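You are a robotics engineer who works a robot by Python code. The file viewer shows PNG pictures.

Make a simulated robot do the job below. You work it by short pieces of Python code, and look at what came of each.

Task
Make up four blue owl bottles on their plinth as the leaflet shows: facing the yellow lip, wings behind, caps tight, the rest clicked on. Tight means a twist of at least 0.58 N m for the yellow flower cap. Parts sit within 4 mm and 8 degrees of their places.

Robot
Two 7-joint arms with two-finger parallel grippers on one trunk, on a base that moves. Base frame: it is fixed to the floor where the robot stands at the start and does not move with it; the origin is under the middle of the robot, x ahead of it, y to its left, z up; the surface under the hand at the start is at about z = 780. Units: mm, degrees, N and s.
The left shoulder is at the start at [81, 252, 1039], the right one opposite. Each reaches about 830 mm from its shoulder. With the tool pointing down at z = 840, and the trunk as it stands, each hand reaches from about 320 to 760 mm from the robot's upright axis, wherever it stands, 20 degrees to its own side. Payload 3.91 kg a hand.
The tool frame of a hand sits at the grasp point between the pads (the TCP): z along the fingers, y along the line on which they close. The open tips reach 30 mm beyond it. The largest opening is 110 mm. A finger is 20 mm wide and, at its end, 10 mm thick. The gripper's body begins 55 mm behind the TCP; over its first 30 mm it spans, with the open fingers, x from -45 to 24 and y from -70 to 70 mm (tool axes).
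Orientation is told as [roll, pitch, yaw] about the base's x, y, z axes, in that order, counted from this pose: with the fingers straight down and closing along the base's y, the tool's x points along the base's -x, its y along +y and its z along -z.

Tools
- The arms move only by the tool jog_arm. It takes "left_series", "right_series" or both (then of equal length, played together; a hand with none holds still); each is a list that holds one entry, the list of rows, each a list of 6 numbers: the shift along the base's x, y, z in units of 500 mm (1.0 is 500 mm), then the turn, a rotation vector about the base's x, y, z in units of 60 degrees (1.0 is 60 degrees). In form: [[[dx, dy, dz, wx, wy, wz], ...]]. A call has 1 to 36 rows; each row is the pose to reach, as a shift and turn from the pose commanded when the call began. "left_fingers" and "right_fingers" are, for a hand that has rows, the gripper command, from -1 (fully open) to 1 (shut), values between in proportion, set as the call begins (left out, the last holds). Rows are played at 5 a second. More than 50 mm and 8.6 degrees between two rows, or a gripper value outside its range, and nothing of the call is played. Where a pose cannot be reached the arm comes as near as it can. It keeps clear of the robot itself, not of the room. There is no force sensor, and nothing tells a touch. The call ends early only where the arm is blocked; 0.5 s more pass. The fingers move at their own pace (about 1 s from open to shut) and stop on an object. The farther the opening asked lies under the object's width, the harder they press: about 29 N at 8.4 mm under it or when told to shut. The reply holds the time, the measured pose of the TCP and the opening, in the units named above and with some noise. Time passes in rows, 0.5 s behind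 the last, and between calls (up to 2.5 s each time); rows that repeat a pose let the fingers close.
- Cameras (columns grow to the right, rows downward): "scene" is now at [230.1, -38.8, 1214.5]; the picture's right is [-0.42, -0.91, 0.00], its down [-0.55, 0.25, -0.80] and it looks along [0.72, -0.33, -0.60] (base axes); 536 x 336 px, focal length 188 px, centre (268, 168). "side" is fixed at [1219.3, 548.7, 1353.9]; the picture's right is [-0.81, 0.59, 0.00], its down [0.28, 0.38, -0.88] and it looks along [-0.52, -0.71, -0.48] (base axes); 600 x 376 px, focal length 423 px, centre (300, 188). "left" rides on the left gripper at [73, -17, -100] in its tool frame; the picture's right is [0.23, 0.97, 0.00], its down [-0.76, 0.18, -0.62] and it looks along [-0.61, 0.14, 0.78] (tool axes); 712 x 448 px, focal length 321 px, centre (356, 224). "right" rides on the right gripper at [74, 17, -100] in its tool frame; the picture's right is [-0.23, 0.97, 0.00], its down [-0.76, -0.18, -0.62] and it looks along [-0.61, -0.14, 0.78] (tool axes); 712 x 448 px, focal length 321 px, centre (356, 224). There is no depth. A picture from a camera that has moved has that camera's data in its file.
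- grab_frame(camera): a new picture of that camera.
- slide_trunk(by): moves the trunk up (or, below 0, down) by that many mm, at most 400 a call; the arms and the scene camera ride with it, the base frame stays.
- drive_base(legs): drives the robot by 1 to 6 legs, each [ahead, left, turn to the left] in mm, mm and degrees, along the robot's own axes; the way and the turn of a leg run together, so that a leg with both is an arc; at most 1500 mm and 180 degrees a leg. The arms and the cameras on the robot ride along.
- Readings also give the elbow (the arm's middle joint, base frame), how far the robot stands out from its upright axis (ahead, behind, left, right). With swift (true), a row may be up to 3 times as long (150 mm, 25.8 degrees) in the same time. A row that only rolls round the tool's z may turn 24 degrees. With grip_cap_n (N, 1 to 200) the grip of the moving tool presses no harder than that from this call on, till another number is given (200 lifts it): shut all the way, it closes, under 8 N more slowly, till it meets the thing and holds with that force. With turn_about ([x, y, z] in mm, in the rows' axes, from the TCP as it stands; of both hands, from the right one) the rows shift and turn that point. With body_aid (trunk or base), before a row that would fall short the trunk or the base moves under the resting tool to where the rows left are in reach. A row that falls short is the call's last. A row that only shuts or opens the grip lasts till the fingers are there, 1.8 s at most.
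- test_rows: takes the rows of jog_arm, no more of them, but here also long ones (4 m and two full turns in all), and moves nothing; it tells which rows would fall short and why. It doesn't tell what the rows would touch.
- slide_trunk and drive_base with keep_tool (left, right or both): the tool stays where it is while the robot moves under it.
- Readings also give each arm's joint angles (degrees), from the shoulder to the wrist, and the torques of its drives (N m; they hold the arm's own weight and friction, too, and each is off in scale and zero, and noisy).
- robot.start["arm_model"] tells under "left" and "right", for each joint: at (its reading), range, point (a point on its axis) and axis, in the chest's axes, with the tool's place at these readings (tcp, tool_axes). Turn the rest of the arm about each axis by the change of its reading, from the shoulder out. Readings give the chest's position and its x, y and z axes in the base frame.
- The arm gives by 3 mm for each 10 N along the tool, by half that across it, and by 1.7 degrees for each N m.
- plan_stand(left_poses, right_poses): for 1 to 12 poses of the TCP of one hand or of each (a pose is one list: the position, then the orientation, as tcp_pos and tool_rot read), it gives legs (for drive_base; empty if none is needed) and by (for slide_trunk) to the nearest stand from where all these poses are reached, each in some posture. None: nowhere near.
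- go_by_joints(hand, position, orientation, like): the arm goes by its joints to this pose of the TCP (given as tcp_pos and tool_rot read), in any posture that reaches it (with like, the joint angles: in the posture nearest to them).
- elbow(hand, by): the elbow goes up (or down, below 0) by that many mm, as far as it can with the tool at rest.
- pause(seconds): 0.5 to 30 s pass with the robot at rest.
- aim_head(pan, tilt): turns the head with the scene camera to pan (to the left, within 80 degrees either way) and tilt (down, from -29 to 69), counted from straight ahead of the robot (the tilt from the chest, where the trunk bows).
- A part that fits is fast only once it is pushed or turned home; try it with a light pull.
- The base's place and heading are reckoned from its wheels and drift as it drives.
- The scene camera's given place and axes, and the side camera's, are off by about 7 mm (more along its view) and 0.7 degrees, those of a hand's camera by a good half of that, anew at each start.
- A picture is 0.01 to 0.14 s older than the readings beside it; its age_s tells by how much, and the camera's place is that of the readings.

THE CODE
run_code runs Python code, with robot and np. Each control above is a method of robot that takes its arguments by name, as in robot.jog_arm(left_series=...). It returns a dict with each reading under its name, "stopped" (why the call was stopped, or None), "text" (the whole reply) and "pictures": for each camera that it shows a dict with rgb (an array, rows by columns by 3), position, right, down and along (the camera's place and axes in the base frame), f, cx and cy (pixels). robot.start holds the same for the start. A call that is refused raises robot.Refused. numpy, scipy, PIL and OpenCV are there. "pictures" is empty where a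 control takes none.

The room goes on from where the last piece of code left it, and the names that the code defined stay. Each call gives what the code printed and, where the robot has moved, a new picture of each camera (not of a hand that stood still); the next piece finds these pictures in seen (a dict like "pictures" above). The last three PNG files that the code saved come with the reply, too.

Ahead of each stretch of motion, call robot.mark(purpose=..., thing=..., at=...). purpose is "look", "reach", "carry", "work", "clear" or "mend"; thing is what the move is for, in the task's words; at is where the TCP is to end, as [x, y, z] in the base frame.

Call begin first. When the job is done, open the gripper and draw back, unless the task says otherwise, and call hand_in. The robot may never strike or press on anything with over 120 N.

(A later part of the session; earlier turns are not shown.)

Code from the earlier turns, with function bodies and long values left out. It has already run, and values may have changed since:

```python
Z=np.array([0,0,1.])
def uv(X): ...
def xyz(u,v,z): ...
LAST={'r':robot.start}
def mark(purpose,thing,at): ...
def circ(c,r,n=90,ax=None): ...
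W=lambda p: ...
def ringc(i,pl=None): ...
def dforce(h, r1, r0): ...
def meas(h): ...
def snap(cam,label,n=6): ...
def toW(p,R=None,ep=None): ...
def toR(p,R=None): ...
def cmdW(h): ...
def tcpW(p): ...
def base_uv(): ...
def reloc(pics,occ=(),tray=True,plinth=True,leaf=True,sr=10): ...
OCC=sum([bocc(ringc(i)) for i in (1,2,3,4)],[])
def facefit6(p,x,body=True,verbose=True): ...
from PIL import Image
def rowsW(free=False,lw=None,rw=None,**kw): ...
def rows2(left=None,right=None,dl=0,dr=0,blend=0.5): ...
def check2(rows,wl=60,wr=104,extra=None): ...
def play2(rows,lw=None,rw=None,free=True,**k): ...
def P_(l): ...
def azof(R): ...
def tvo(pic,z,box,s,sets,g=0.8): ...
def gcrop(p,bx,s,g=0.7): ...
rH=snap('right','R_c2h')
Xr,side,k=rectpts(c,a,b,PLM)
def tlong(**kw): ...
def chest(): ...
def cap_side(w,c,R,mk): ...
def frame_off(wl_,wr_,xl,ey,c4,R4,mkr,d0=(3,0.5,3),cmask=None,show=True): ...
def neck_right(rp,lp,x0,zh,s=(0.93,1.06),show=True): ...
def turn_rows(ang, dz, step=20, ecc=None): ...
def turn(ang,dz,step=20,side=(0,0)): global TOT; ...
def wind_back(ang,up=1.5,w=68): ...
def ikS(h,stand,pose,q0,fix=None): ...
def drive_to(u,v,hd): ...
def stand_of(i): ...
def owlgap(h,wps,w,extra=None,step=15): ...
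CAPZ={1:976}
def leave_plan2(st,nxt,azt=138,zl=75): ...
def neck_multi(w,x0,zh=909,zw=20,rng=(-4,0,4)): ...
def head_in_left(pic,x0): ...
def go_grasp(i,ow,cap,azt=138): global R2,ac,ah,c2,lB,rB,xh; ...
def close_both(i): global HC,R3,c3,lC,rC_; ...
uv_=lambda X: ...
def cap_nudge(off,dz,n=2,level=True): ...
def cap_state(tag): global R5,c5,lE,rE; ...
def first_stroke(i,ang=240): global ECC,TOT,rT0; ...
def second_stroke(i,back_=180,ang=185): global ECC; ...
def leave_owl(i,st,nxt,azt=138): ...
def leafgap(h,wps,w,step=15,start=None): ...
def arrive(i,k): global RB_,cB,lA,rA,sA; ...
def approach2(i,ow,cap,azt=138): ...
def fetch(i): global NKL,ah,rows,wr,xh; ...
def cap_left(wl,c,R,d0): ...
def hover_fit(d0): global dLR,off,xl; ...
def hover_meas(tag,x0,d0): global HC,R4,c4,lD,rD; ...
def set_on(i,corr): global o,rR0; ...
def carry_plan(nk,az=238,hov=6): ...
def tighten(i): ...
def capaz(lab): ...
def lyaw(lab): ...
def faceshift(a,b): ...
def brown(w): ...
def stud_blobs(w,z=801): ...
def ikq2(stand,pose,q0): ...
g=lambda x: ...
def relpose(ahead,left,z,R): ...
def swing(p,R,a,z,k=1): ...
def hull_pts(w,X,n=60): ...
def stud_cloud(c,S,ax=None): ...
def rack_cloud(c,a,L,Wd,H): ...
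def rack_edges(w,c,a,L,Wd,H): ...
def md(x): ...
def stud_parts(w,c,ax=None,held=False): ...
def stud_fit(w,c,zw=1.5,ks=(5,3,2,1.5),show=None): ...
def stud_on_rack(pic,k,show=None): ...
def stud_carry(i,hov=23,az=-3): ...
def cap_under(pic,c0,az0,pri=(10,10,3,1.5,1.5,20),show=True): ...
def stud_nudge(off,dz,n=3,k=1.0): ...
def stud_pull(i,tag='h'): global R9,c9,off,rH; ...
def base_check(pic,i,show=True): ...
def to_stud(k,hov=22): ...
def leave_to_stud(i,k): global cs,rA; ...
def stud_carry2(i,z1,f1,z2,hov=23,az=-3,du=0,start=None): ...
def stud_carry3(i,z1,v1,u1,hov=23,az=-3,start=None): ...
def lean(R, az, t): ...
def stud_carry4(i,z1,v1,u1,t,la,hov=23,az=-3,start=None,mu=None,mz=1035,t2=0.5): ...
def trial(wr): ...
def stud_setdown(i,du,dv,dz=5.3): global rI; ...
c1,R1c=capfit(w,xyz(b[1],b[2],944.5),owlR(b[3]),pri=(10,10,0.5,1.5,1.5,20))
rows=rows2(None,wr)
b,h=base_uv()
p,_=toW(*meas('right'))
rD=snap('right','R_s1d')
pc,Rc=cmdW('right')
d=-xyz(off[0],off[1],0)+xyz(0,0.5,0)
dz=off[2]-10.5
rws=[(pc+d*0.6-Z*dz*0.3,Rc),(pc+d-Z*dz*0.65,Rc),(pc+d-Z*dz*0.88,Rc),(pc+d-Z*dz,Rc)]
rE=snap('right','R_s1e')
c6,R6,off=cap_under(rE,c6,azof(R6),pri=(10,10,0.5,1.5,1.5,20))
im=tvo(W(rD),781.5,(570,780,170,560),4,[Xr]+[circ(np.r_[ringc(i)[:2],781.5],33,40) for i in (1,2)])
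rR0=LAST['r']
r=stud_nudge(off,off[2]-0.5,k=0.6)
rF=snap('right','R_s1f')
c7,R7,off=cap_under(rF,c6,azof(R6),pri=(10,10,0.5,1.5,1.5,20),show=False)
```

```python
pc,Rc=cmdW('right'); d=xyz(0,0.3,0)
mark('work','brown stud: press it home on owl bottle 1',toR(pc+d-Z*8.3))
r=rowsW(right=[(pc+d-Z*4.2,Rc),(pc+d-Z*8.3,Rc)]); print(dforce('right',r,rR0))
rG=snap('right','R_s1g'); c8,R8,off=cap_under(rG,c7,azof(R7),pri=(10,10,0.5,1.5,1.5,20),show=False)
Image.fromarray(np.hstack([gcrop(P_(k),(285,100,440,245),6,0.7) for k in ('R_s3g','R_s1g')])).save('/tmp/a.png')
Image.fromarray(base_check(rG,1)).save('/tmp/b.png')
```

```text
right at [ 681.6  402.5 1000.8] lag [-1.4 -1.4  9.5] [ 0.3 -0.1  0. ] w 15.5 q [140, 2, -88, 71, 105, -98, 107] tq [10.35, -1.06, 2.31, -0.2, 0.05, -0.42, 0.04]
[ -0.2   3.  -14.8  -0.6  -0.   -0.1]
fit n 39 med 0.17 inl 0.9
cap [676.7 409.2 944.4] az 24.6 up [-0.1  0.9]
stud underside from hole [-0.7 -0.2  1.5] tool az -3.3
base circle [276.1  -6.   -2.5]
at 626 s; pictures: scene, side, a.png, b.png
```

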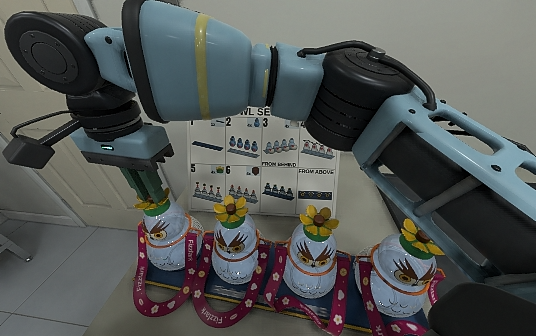

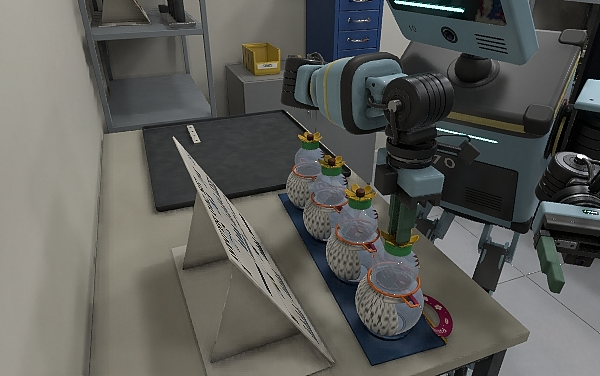

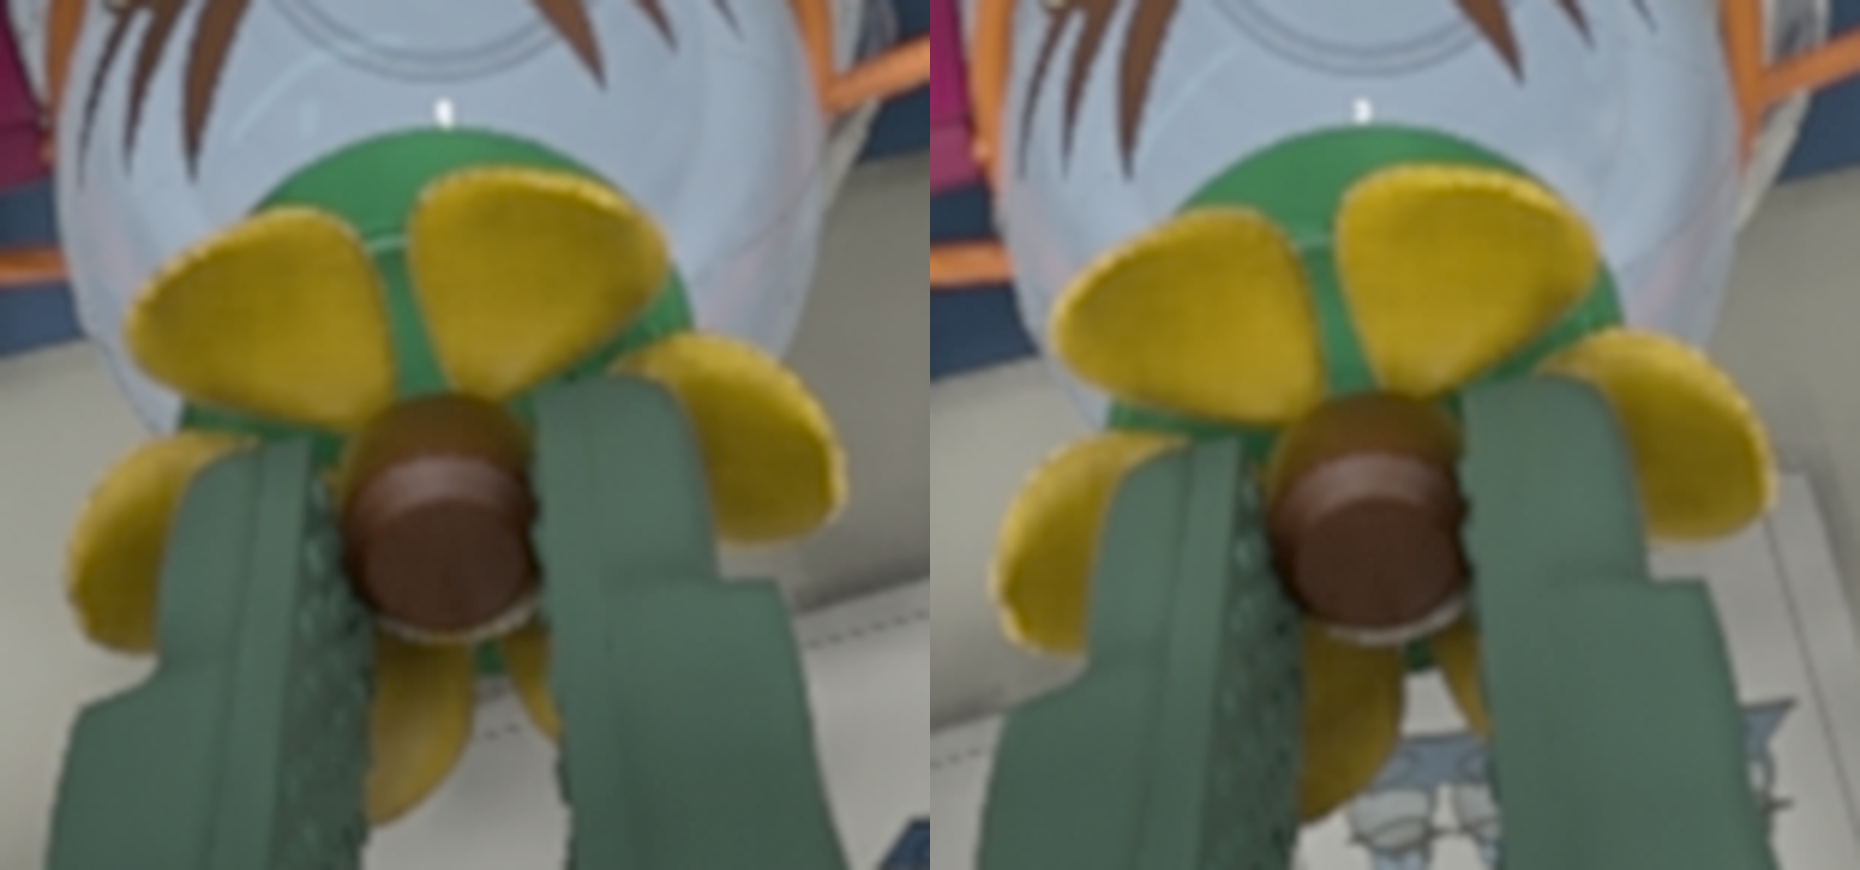

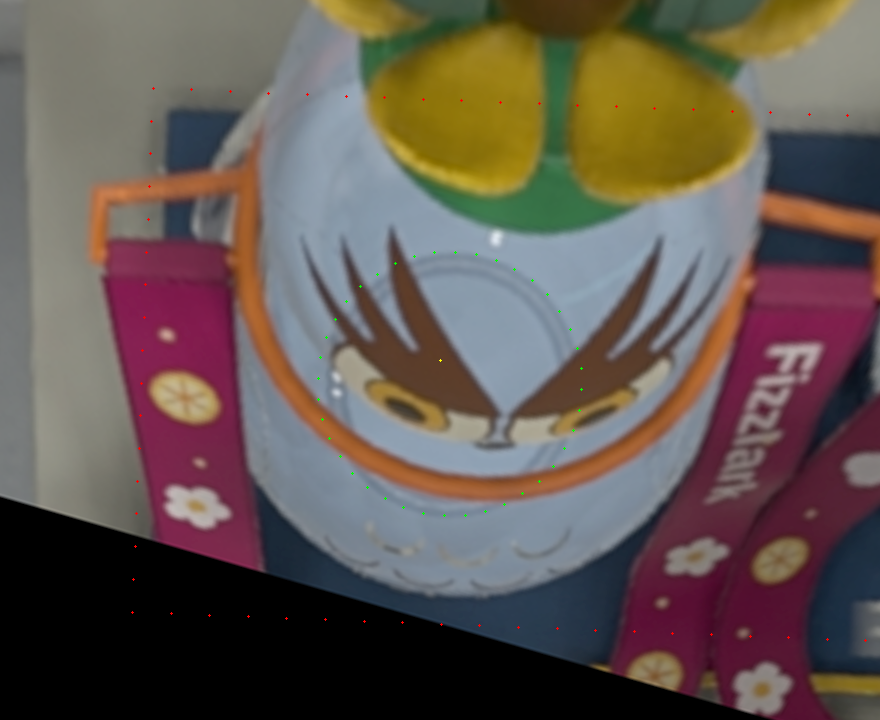

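```python
stud_pull(1)
Image.fromarray(base_check(rH,1)).save('/tmp/a.png')
```

```text
right at [ 681.8  403.3 1004.4] lag [-1.2 -0.6 -0.4] [ 0.1  0.1 -0. ] w 15.5 q [140, 2, -87, 71, 105, -99, 107] tq [18.73, 0.38, 6.54, -1.05, 0.16, -0.49, 0.04]
[-1.   1.4  1.7 -0.5 -0.2 -0.1]
fit n 39 med 0.17 inl 0.9
cap [676.5 409.9 948.4] az 24.7 up [0.  0.8]
stud underside from hole [-0.5 -0.2  1. ] tool az -3.3
base circle [89.5 -9.5 -0.5]
at 626 s; pictures: scene, right, side, b.png, a.png
```

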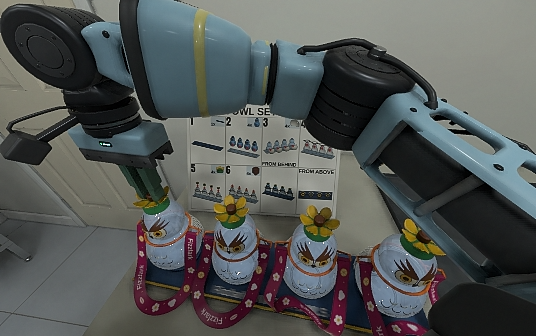

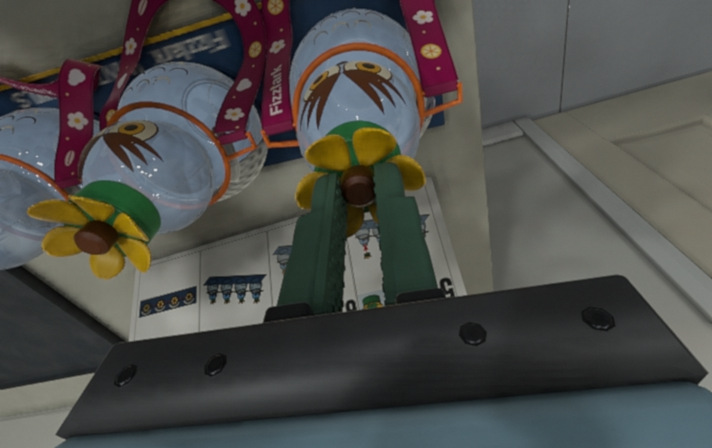

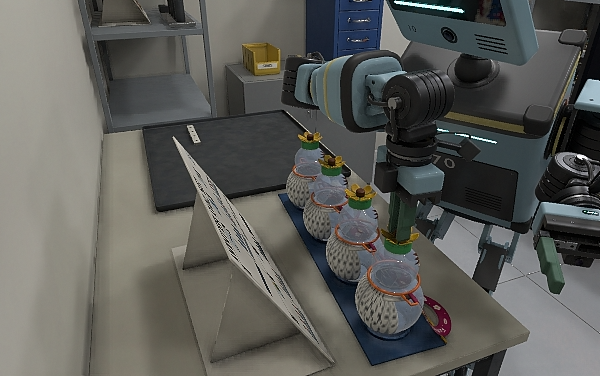

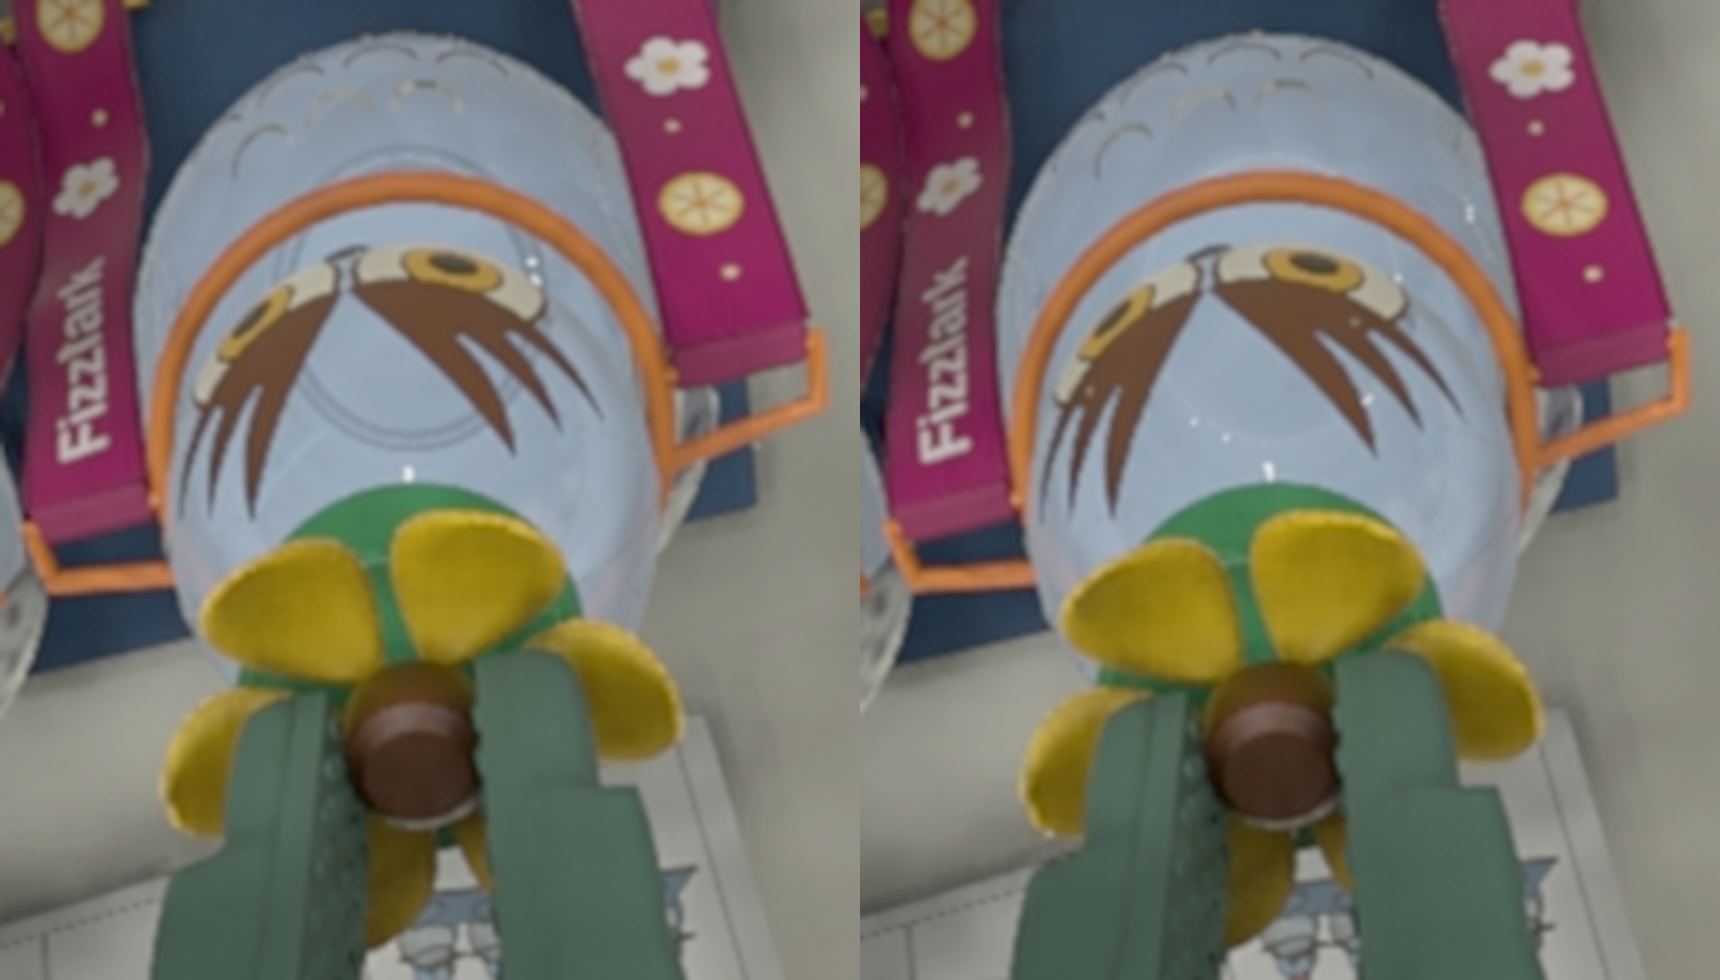

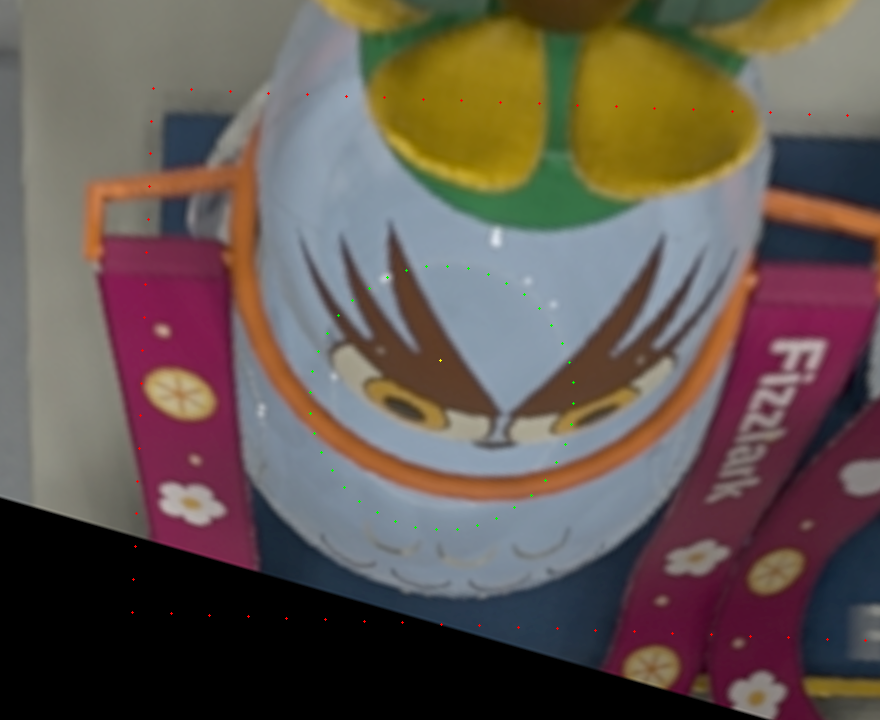

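```python
stud_setdown(1,0.4,-0.4,dz=5.5)
```

```text
right at [ 682.1  402.2 1000.2] lag [-1.3 -1.3  0.9] [ 0.1  0.  -0. ] w 15.5 q [140, 2, -87, 71, 104, -98, 107] tq [16.72, 1.66, 6.01, -0.5, -0.02, -0.38, 0.09]
[-0.7 -3.3 -2.7  0.5 -0.2 -0.1]
base circle [226.5  -6.   -2.5]
at 627 s; pictures: scene, right, side, a.png
```

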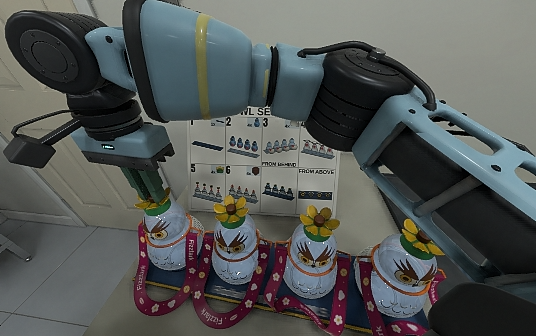

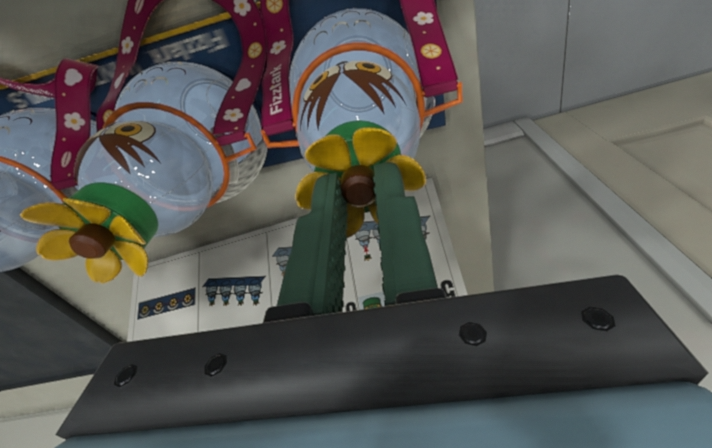

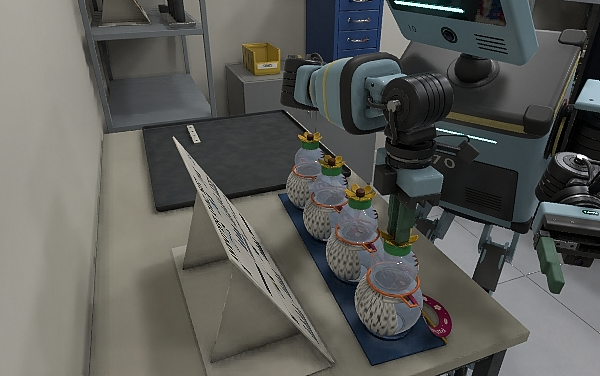

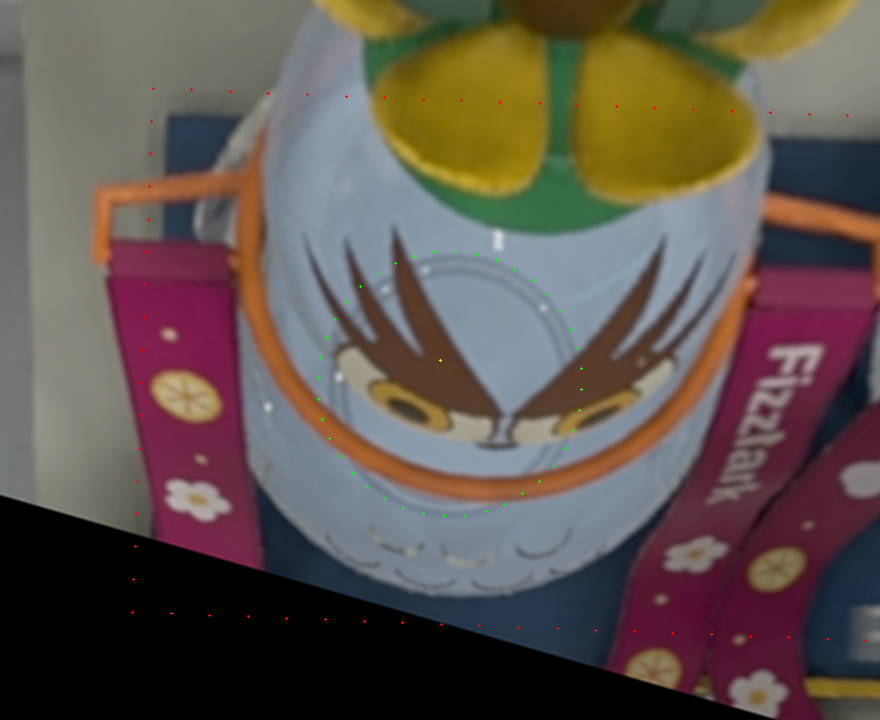

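```python
CAPZ[1]=977
pc,Rc=cmdW('right')
tg=xyz(700,-210,1075)
wr=[(pc+Z*36,Rc,20),(xyz(680,340,1065),Rc),(xyz(700,50,1075),Rc),(tg,Rc)]
print(tlong(right=[(pc+Z*18,Rc)]+wr))
mark('clear','brown stud on owl bottle 1: let go and draw back',toR(tg))
r=rowsW(right=[(pc,Rc),(pc+Z*7,Rc),(pc+Z*20,Rc)],rw=20.5)
rJ=snap('right','R_s1j')
rows=rows2(None,wr); owlgap('right',wr,100,step=40); check2(rows,92,100)
Image.fromarray(gcrop(rJ,(255,0,470,245),4,0.7)).save('/tmp/b.png'); Image.fromarray(base_check(rJ,1)).save('/tmp/a.png')
```

```text
right hand would fall short: row 5 (row 5: joint 1, 6 at its end (1 is at the shoulder); short by 175.0 mm and 0.0 degrees; another posture of the arm reaches the last pose; with body_aid the robot looks for a place from which the rows are in reach)
  right at [ 682.9  402.1 1019.9] lag [-0.5 -1.4  0.6] [0.1 0.  0. ] w 20.5 q [142, 2, -87, 70, 106, -100, 106] tq [18.01, 0.84, 6.11, -1.21, 0.12, -0.4, 0.04]
right to owls [20, 31, 58, 61, 64, 67, 71, 70, 114]
18 rows; hand-hand [77, 86, 109, 134, 160, 188, 220, 255, 291, 329, 368, 406, 445, 482, 519, 556, 586, 593]
right hand would fall short: row 13, 14, 15, 16, 17, 18 (row 13: joint 1, 6 at its end (1 is at the shoulder); short by 10.0 mm and 0.0 degrees; another posture of the arm reaches the last pose; with body_aid the robot looks for a place from which the rows are in reach)
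base circle [215.8  -6.   -2.5]
at 629 s; pictures: scene, right, side, b.png, a.png
```

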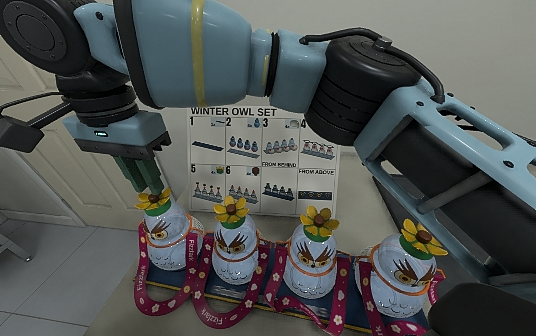

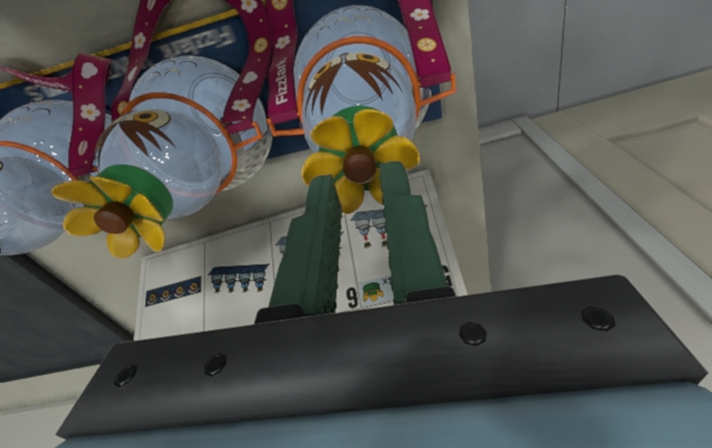

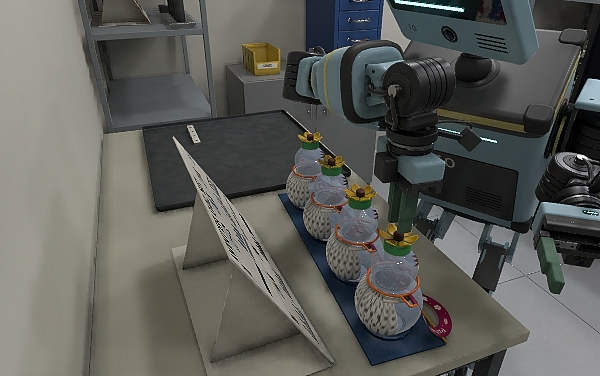

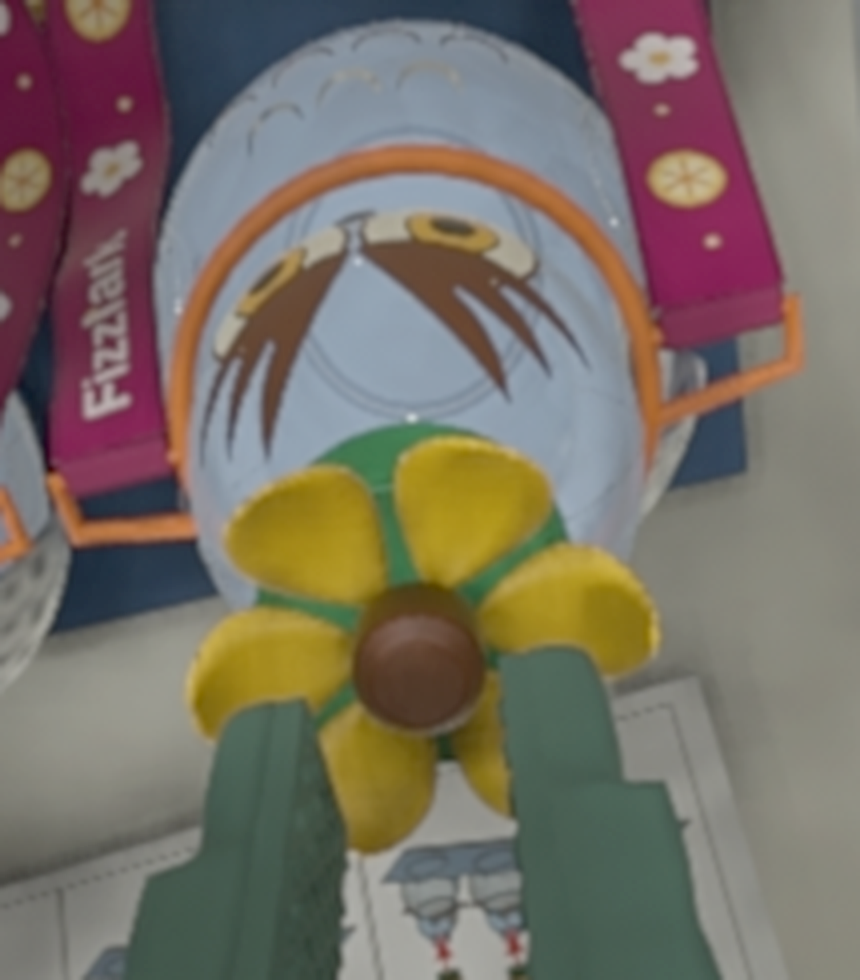

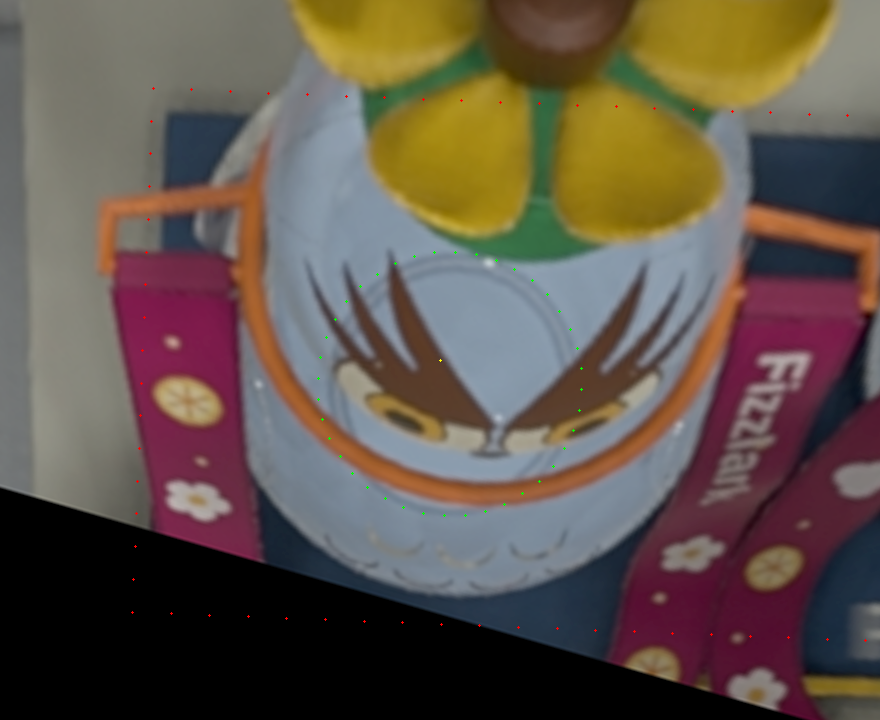

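```python
pc,Rc=cmdW('right')
tg=xyz(770,-220,1010)
wr=[(pc+Z*14,Rc,16),(xyz(690,350,1052),Rc),(xyz(745,20,1045),lean(Rc,-20,10)),(tg,lean(Rc,-20,20))]
rows=rows2(None,wr); owlgap('right',wr,100,step=40); leafgap('right',wr,100) if 'leafgap' in globals() else None
t=robot.test_rows(**rows)['text']; print(len(rows['right_series'][0]),t)
if 'every row' in t:
    mark('clear','finished owl bottles: open the hand and draw back',toR(tg))
    r=play2(rows,rw=100)
    SF=snap('scene','S_fin',12); DF=snap('side','D_fin',12); RF=snap('right','R_fin')
    Image.fromarray(gcrop(SF,(110,90,470,336),5,0.8)).save('/tmp/a.png'); Image.fromarray(gcrop(DF,(250,110,480,376),5,0.8)).save('/tmp/b.png')
```

```text
right to owls [20, 28, 43, 41, 45, 50, 74, 75, 117]
leaflet [199, 199, 202, 206, 207, 206, 203, 199, 196, 193, 189, 186, 182, 179, 176, 172, 168, 167, 172, 183, 198, 218, 237, 244]
18 right hand would fall short: row 14, 15, 16, 17, 18 (row 14: joint 1, 6 at its end (1 is at the shoulder); short by 32.0 mm and 1.0 degrees; another posture of the arm reaches the last pose; with body_aid the robot looks for a place from which the rows are in reach)
at 629 s; pictures: scene, side
```

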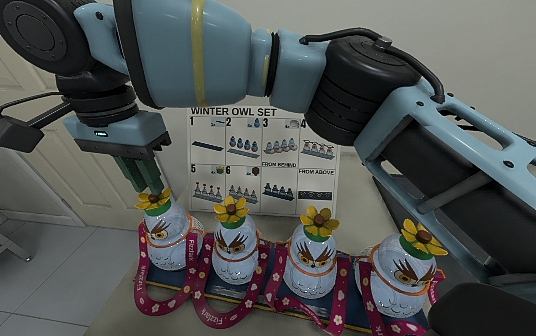

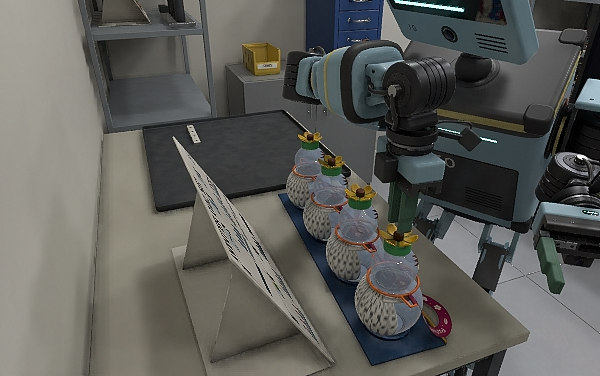

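```python
pc,Rc=cmdW('right')
opts={}
for nm,(m,tg,t1,t2) in dict(a=((760,20,1040),(830,-170,980),0,0),b=((790,20,1035),(850,-150,990),0,0),c=((790,20,1035),(860,-170,960),0,10),d=((770,40,1040),(810,-120,1010),0,0),e=((790,60,1040),(860,-150,1000),10,20)).items():
    wr=[(pc+Z*14,Rc,16),(xyz(692,350,1050),Rc),(xyz(*m),lean(Rc,-20,t1)),(xyz(*tg),lean(Rc,-20,t2))]
    n,t=trial(wr); print(nm,n,t[:140]); opts[nm]=wr
    if 'every row' in t: owlgap('right',wr,100,step=40); leafgap('right',wr,100)
```

```text
a 17 every row is in reach
right to owls [20, 27, 41, 41, 44, 55, 82, 106, 128]
leaflet [199, 199, 202, 205, 205, 203, 199, 195, 191, 186, 182, 178, 174, 170, 165, 159, 148, 137, 133, 137, 148, 162, 168]
b 17 every row is in reach
right to owls [20, 27, 41, 42, 51, 74, 105, 127, 142]
leaflet [199, 199, 202, 205, 205, 201, 195, 188, 181, 175, 168, 161, 154, 147, 141, 133, 123, 113, 110, 118, 132, 143, 145]
c 18 every row is in reach
right to owls [20, 27, 41, 42, 51, 74, 105, 102, 115]
leaflet [199, 199, 202, 205, 205, 201, 195, 188, 181, 175, 168, 161, 154, 147, 141, 132, 120, 107, 102, 108, 122, 139, 151]
d 16 right hand would fall short: row 15, 16 (row 15: joint 1, 6 at its end (1 is at the shoulder); short by 9.0 mm and 0.0 degrees; another post
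e 17 every row is in reach
right to owls [20, 27, 41, 45, 61, 87, 116, 97, 111]
leaflet [199, 199, 202, 205, 205, 201, 193, 185, 177, 169, 161, 152, 144, 136, 127, 117, 107, 98, 98, 109, 127, 140, 143]
at 629 s; pictures: scene, side
```

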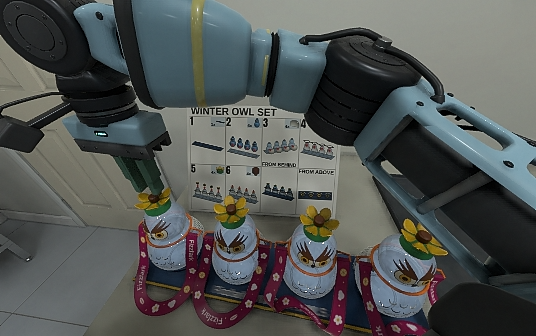

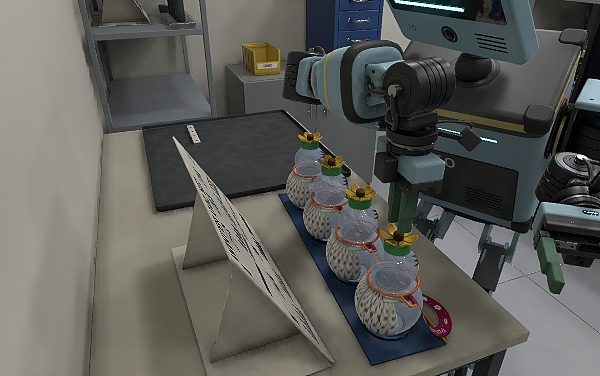

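```python
wr=opts['b']; rows=rows2(None,wr)
mark('clear','finished owl bottles: open the hand and draw back',toR(wr[-1][0]))
r=play2(rows,rw=100)
SF=snap('scene','S_fin',12); DF=snap('side','D_fin',12); RF=snap('right','R_fin')
Image.fromarray(gcrop(SF,(110,90,470,336),5,0.8)).save('/tmp/a.png'); Image.fromarray(gcrop(DF,(250,110,480,376),5,0.8)).save('/tmp/b.png')
```

```text
right at [ 843.7 -161.2  987.3] lag [-0.1 -0.5 -2.7] [ 0.1 -0.1  0.1] w 100.1 q [136, 92, -79, 110, 98, -113, 55] tq [5.54, -4.77, 6.67, 0.48, -0.04, -0.53, 0.13]
at 632 s; pictures: scene, right, side, a.png, b.png
```

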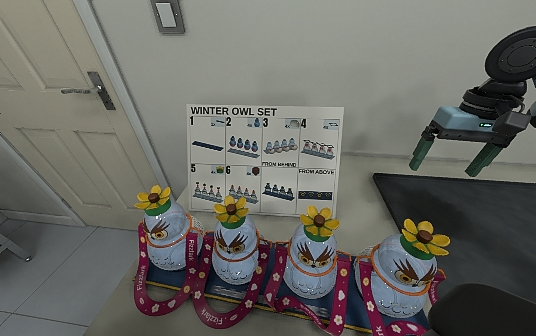

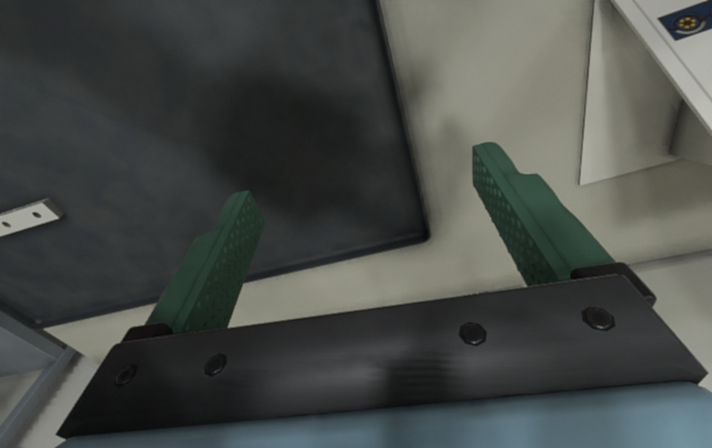

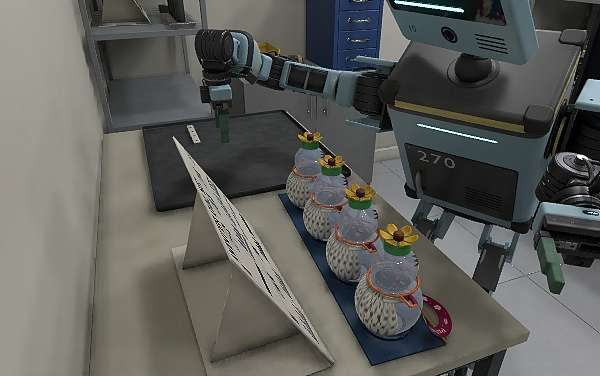

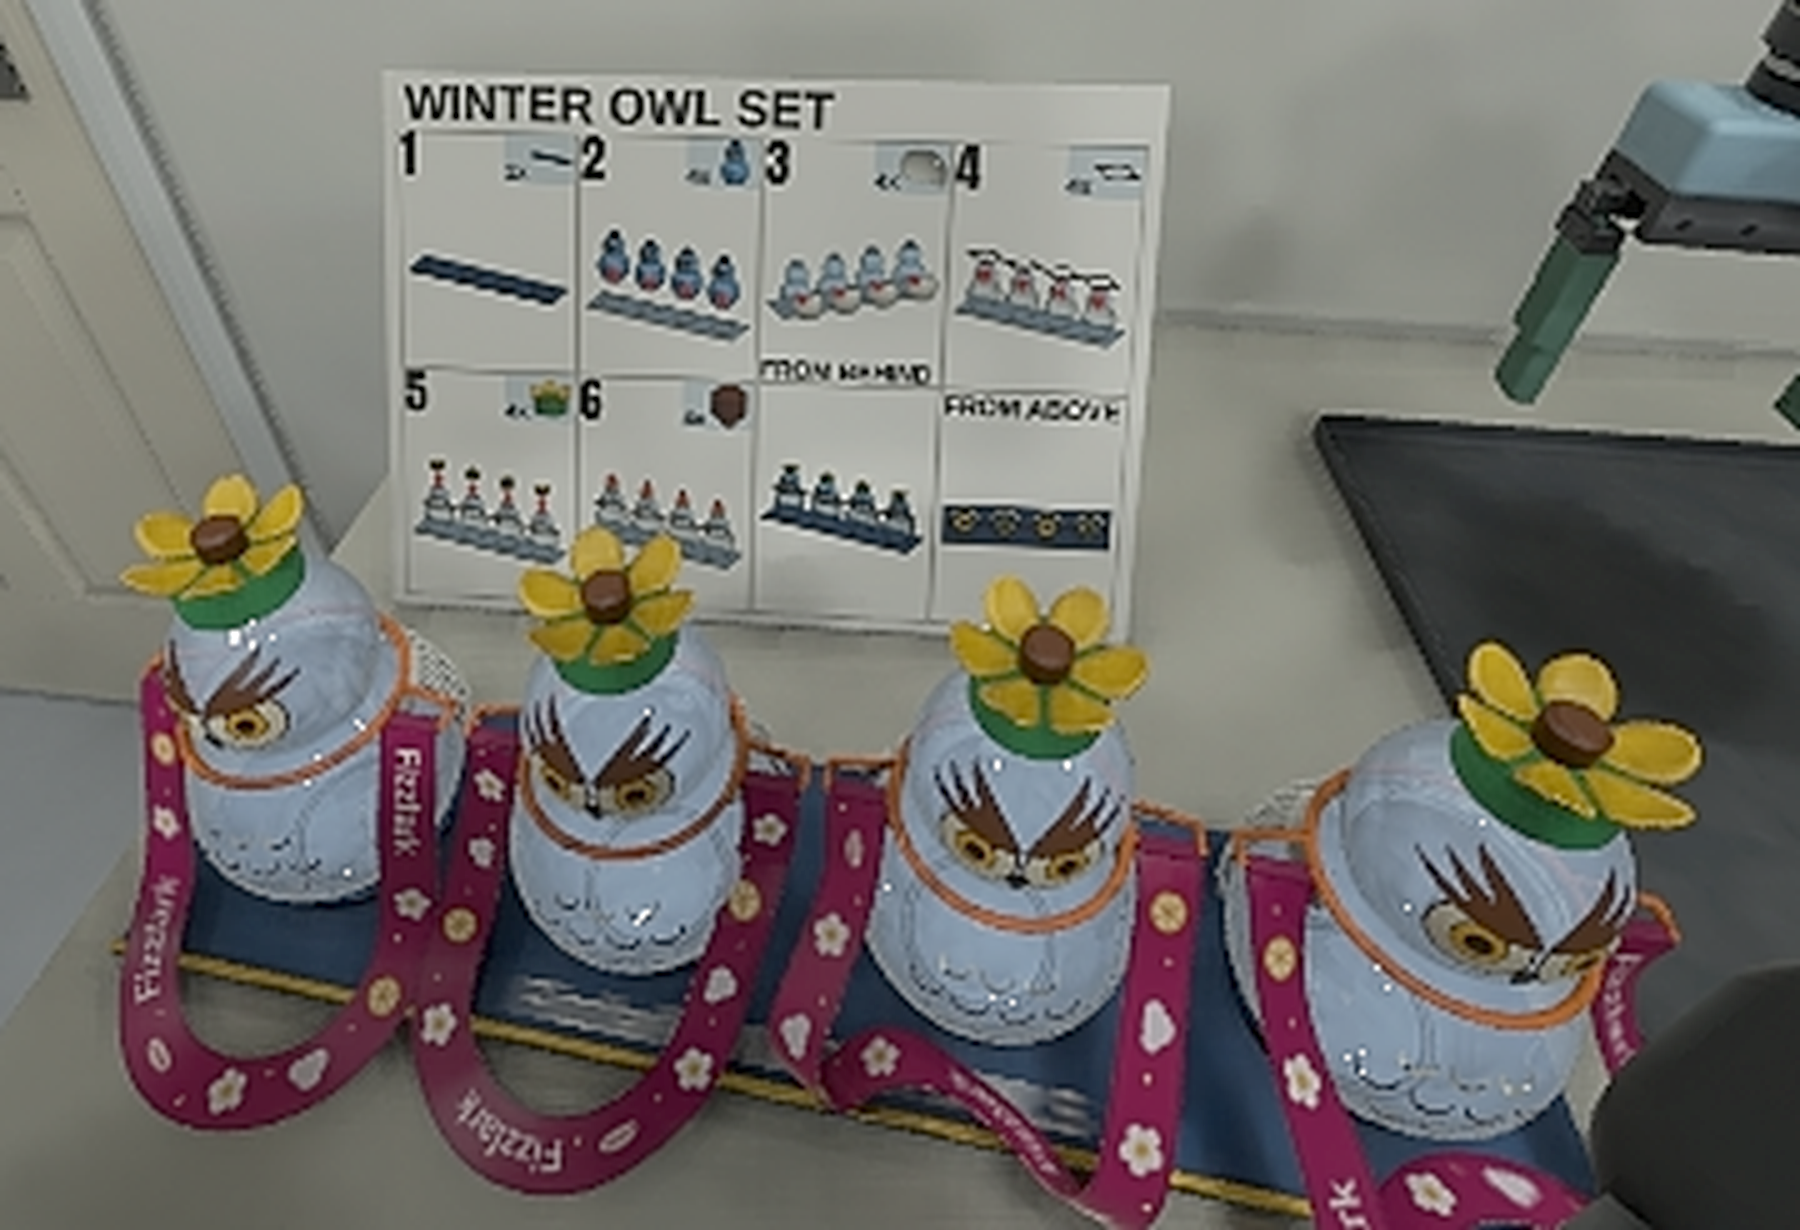

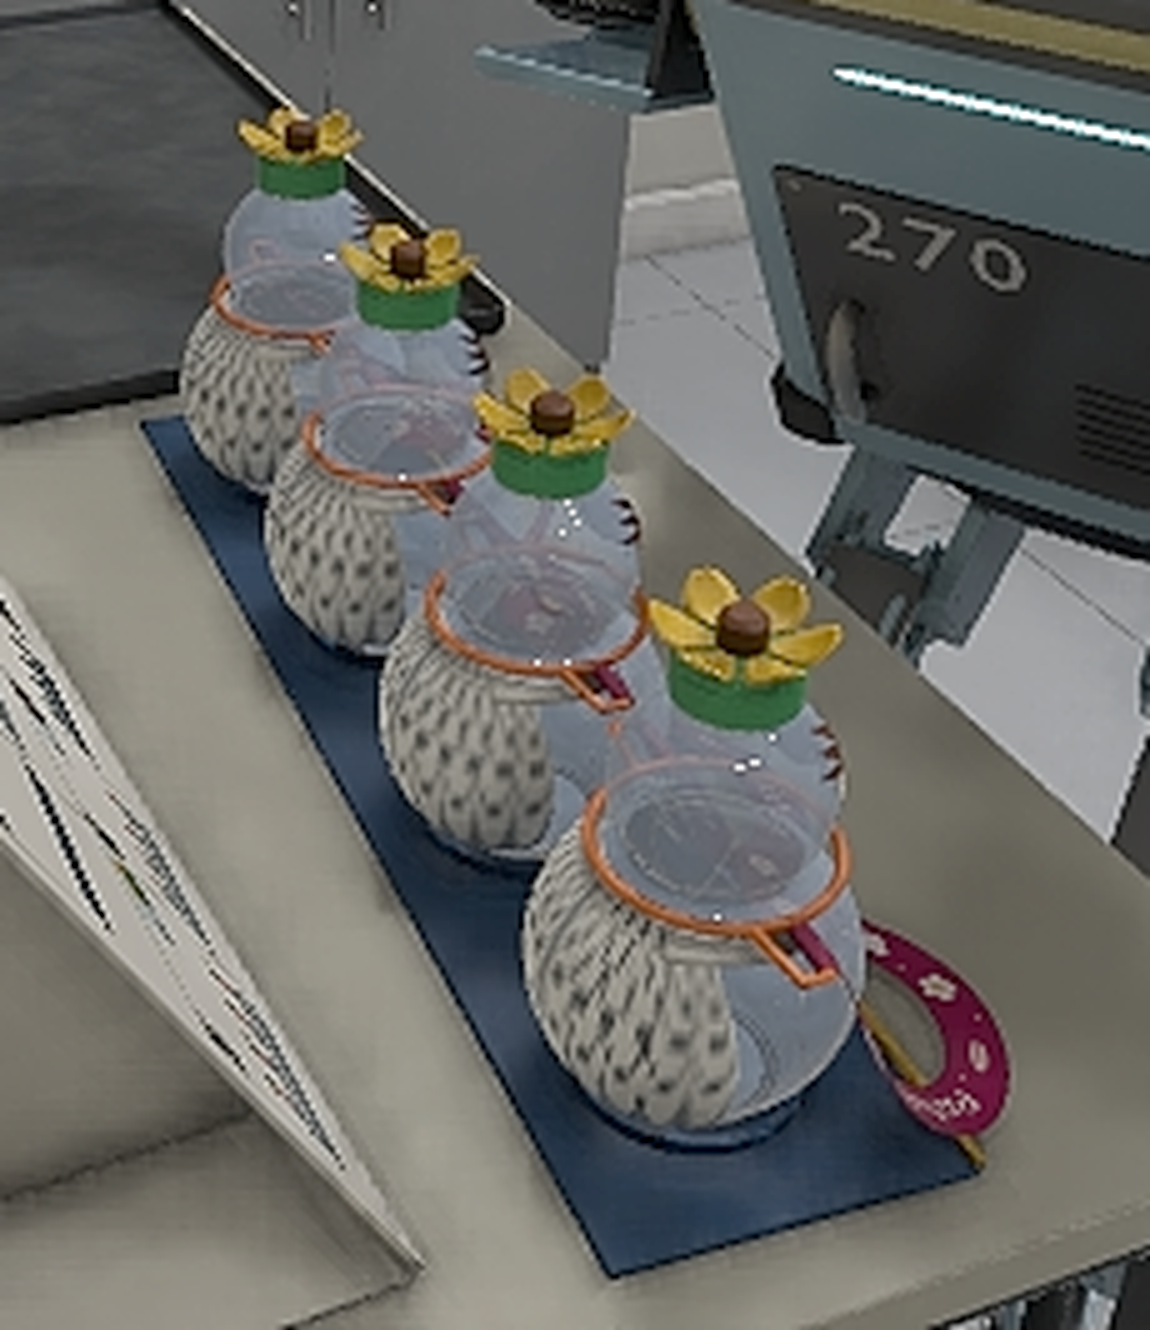

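```python
try:
    cams=reloc([SF],occ=OCC,tray=False,sr=16); w=cams[0]
except Exception as e:
    print('reloc',e); w=W(SF)
for i in (1,2,3,4):
    c=uv(ringc(i))
    try:
        x=facefit6(w,np.array([c[0],c[1],909,177.75])); print(i,'scene offset',np.round(x[:2]-c[:2],1),'facing err',round(x[3]-177.75,1))
    except Exception as e: print(i,e)
for i in (1,2,3,4):
    c=uv(ringc(i))
    try:
        ww=W(P_('R_s%dj'%i)); x=facefit6(ww,np.array([c[0]-3,c[1]-2,909,177.75])); print(i,'hand facing err',round(x[3]-177.75,1))
    except Exception as e: print(i,e)
a=np.asarray(P_('D0')['rgb'],float).mean(2); b=np.asarray(DF['rgb'],float).mean(2); b*=np.median(a[:200,:90])/np.median(b[:200,:90])
Image.fromarray(np.clip(np.dstack([a,b,b]),0,255).astype(np.uint8)).resize((1800,1128),Image.BICUBIC).save('/tmp/a.png')
```

```text
S_fin pts 91 0.18 edges 16 0.69 shift [0.  0.  0.4] [0.13, -0.03, 0.0]
epoch 18 [8.7, 4.67, 1.31] base (array([256.8,  89.4]), np.float64(33.01024187580432))
few features 2
S_fin 2 24 40 [683.4 413.7 902.7 171.    2.    2.1] rms 0.46 sd [1.6 1.8 1.7 1.7 0.8 0.8]
1 scene offset [0.4 1.5] facing err -6.8
few features 1
S_fin 1 15 48 [ 680.9  270.2  905.3 -912.1   -0.8    5.7] rms 4.55 sd [2.  0.9 1.9 6.7 0.4 1.1]
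2 scene offset [3.7 1.5] facing err -1089.9
S_fin 10 18 46 [668.2 126.9 910.5 177.4   0.3  -0.3] rms 0.48 sd [0.7 0.2 1.3 0.7 0.3 0.3]
3 scene offset [-3.4  1.7] facing err -0.3
S_fin 4 20 49 [664.8 -19.2 905.8 181.   -0.4   1.3] rms 0.46 sd [0.7 0.6 1.2 0.6 0.2 0.3]
4 scene offset [-1.2 -0.9] facing err 3.3
R_s1j 12 12 35 [678.5 410.6 904.9 178.4   0.1  -0. ] rms 0.87 sd [0.2 0.2 0.8 0.3 0.2 0.2]
1 hand facing err 0.6
R_s2j 7 12 40 [673.5 267.3 900.  183.2  -1.6   1.7] rms 1.47 sd [0.3 0.2 1.  0.6 0.2 0.2]
2 hand facing err 5.4
R_s3j 13 11 34 [666.3 125.3 911.9 177.2   0.   -0.4] rms 0.82 sd [0.2 0.1 0.6 0.3 0.1 0.1]
3 hand facing err -0.5
R_s4j 13 11 36 [660.6 -20.  911.  177.8  -0.1  -0.4] rms 0.83 sd [0.1 0.1 0.5 0.2 0.2 0.1]
4 hand facing err 0.0
at 632 s; pictures: a.png
```

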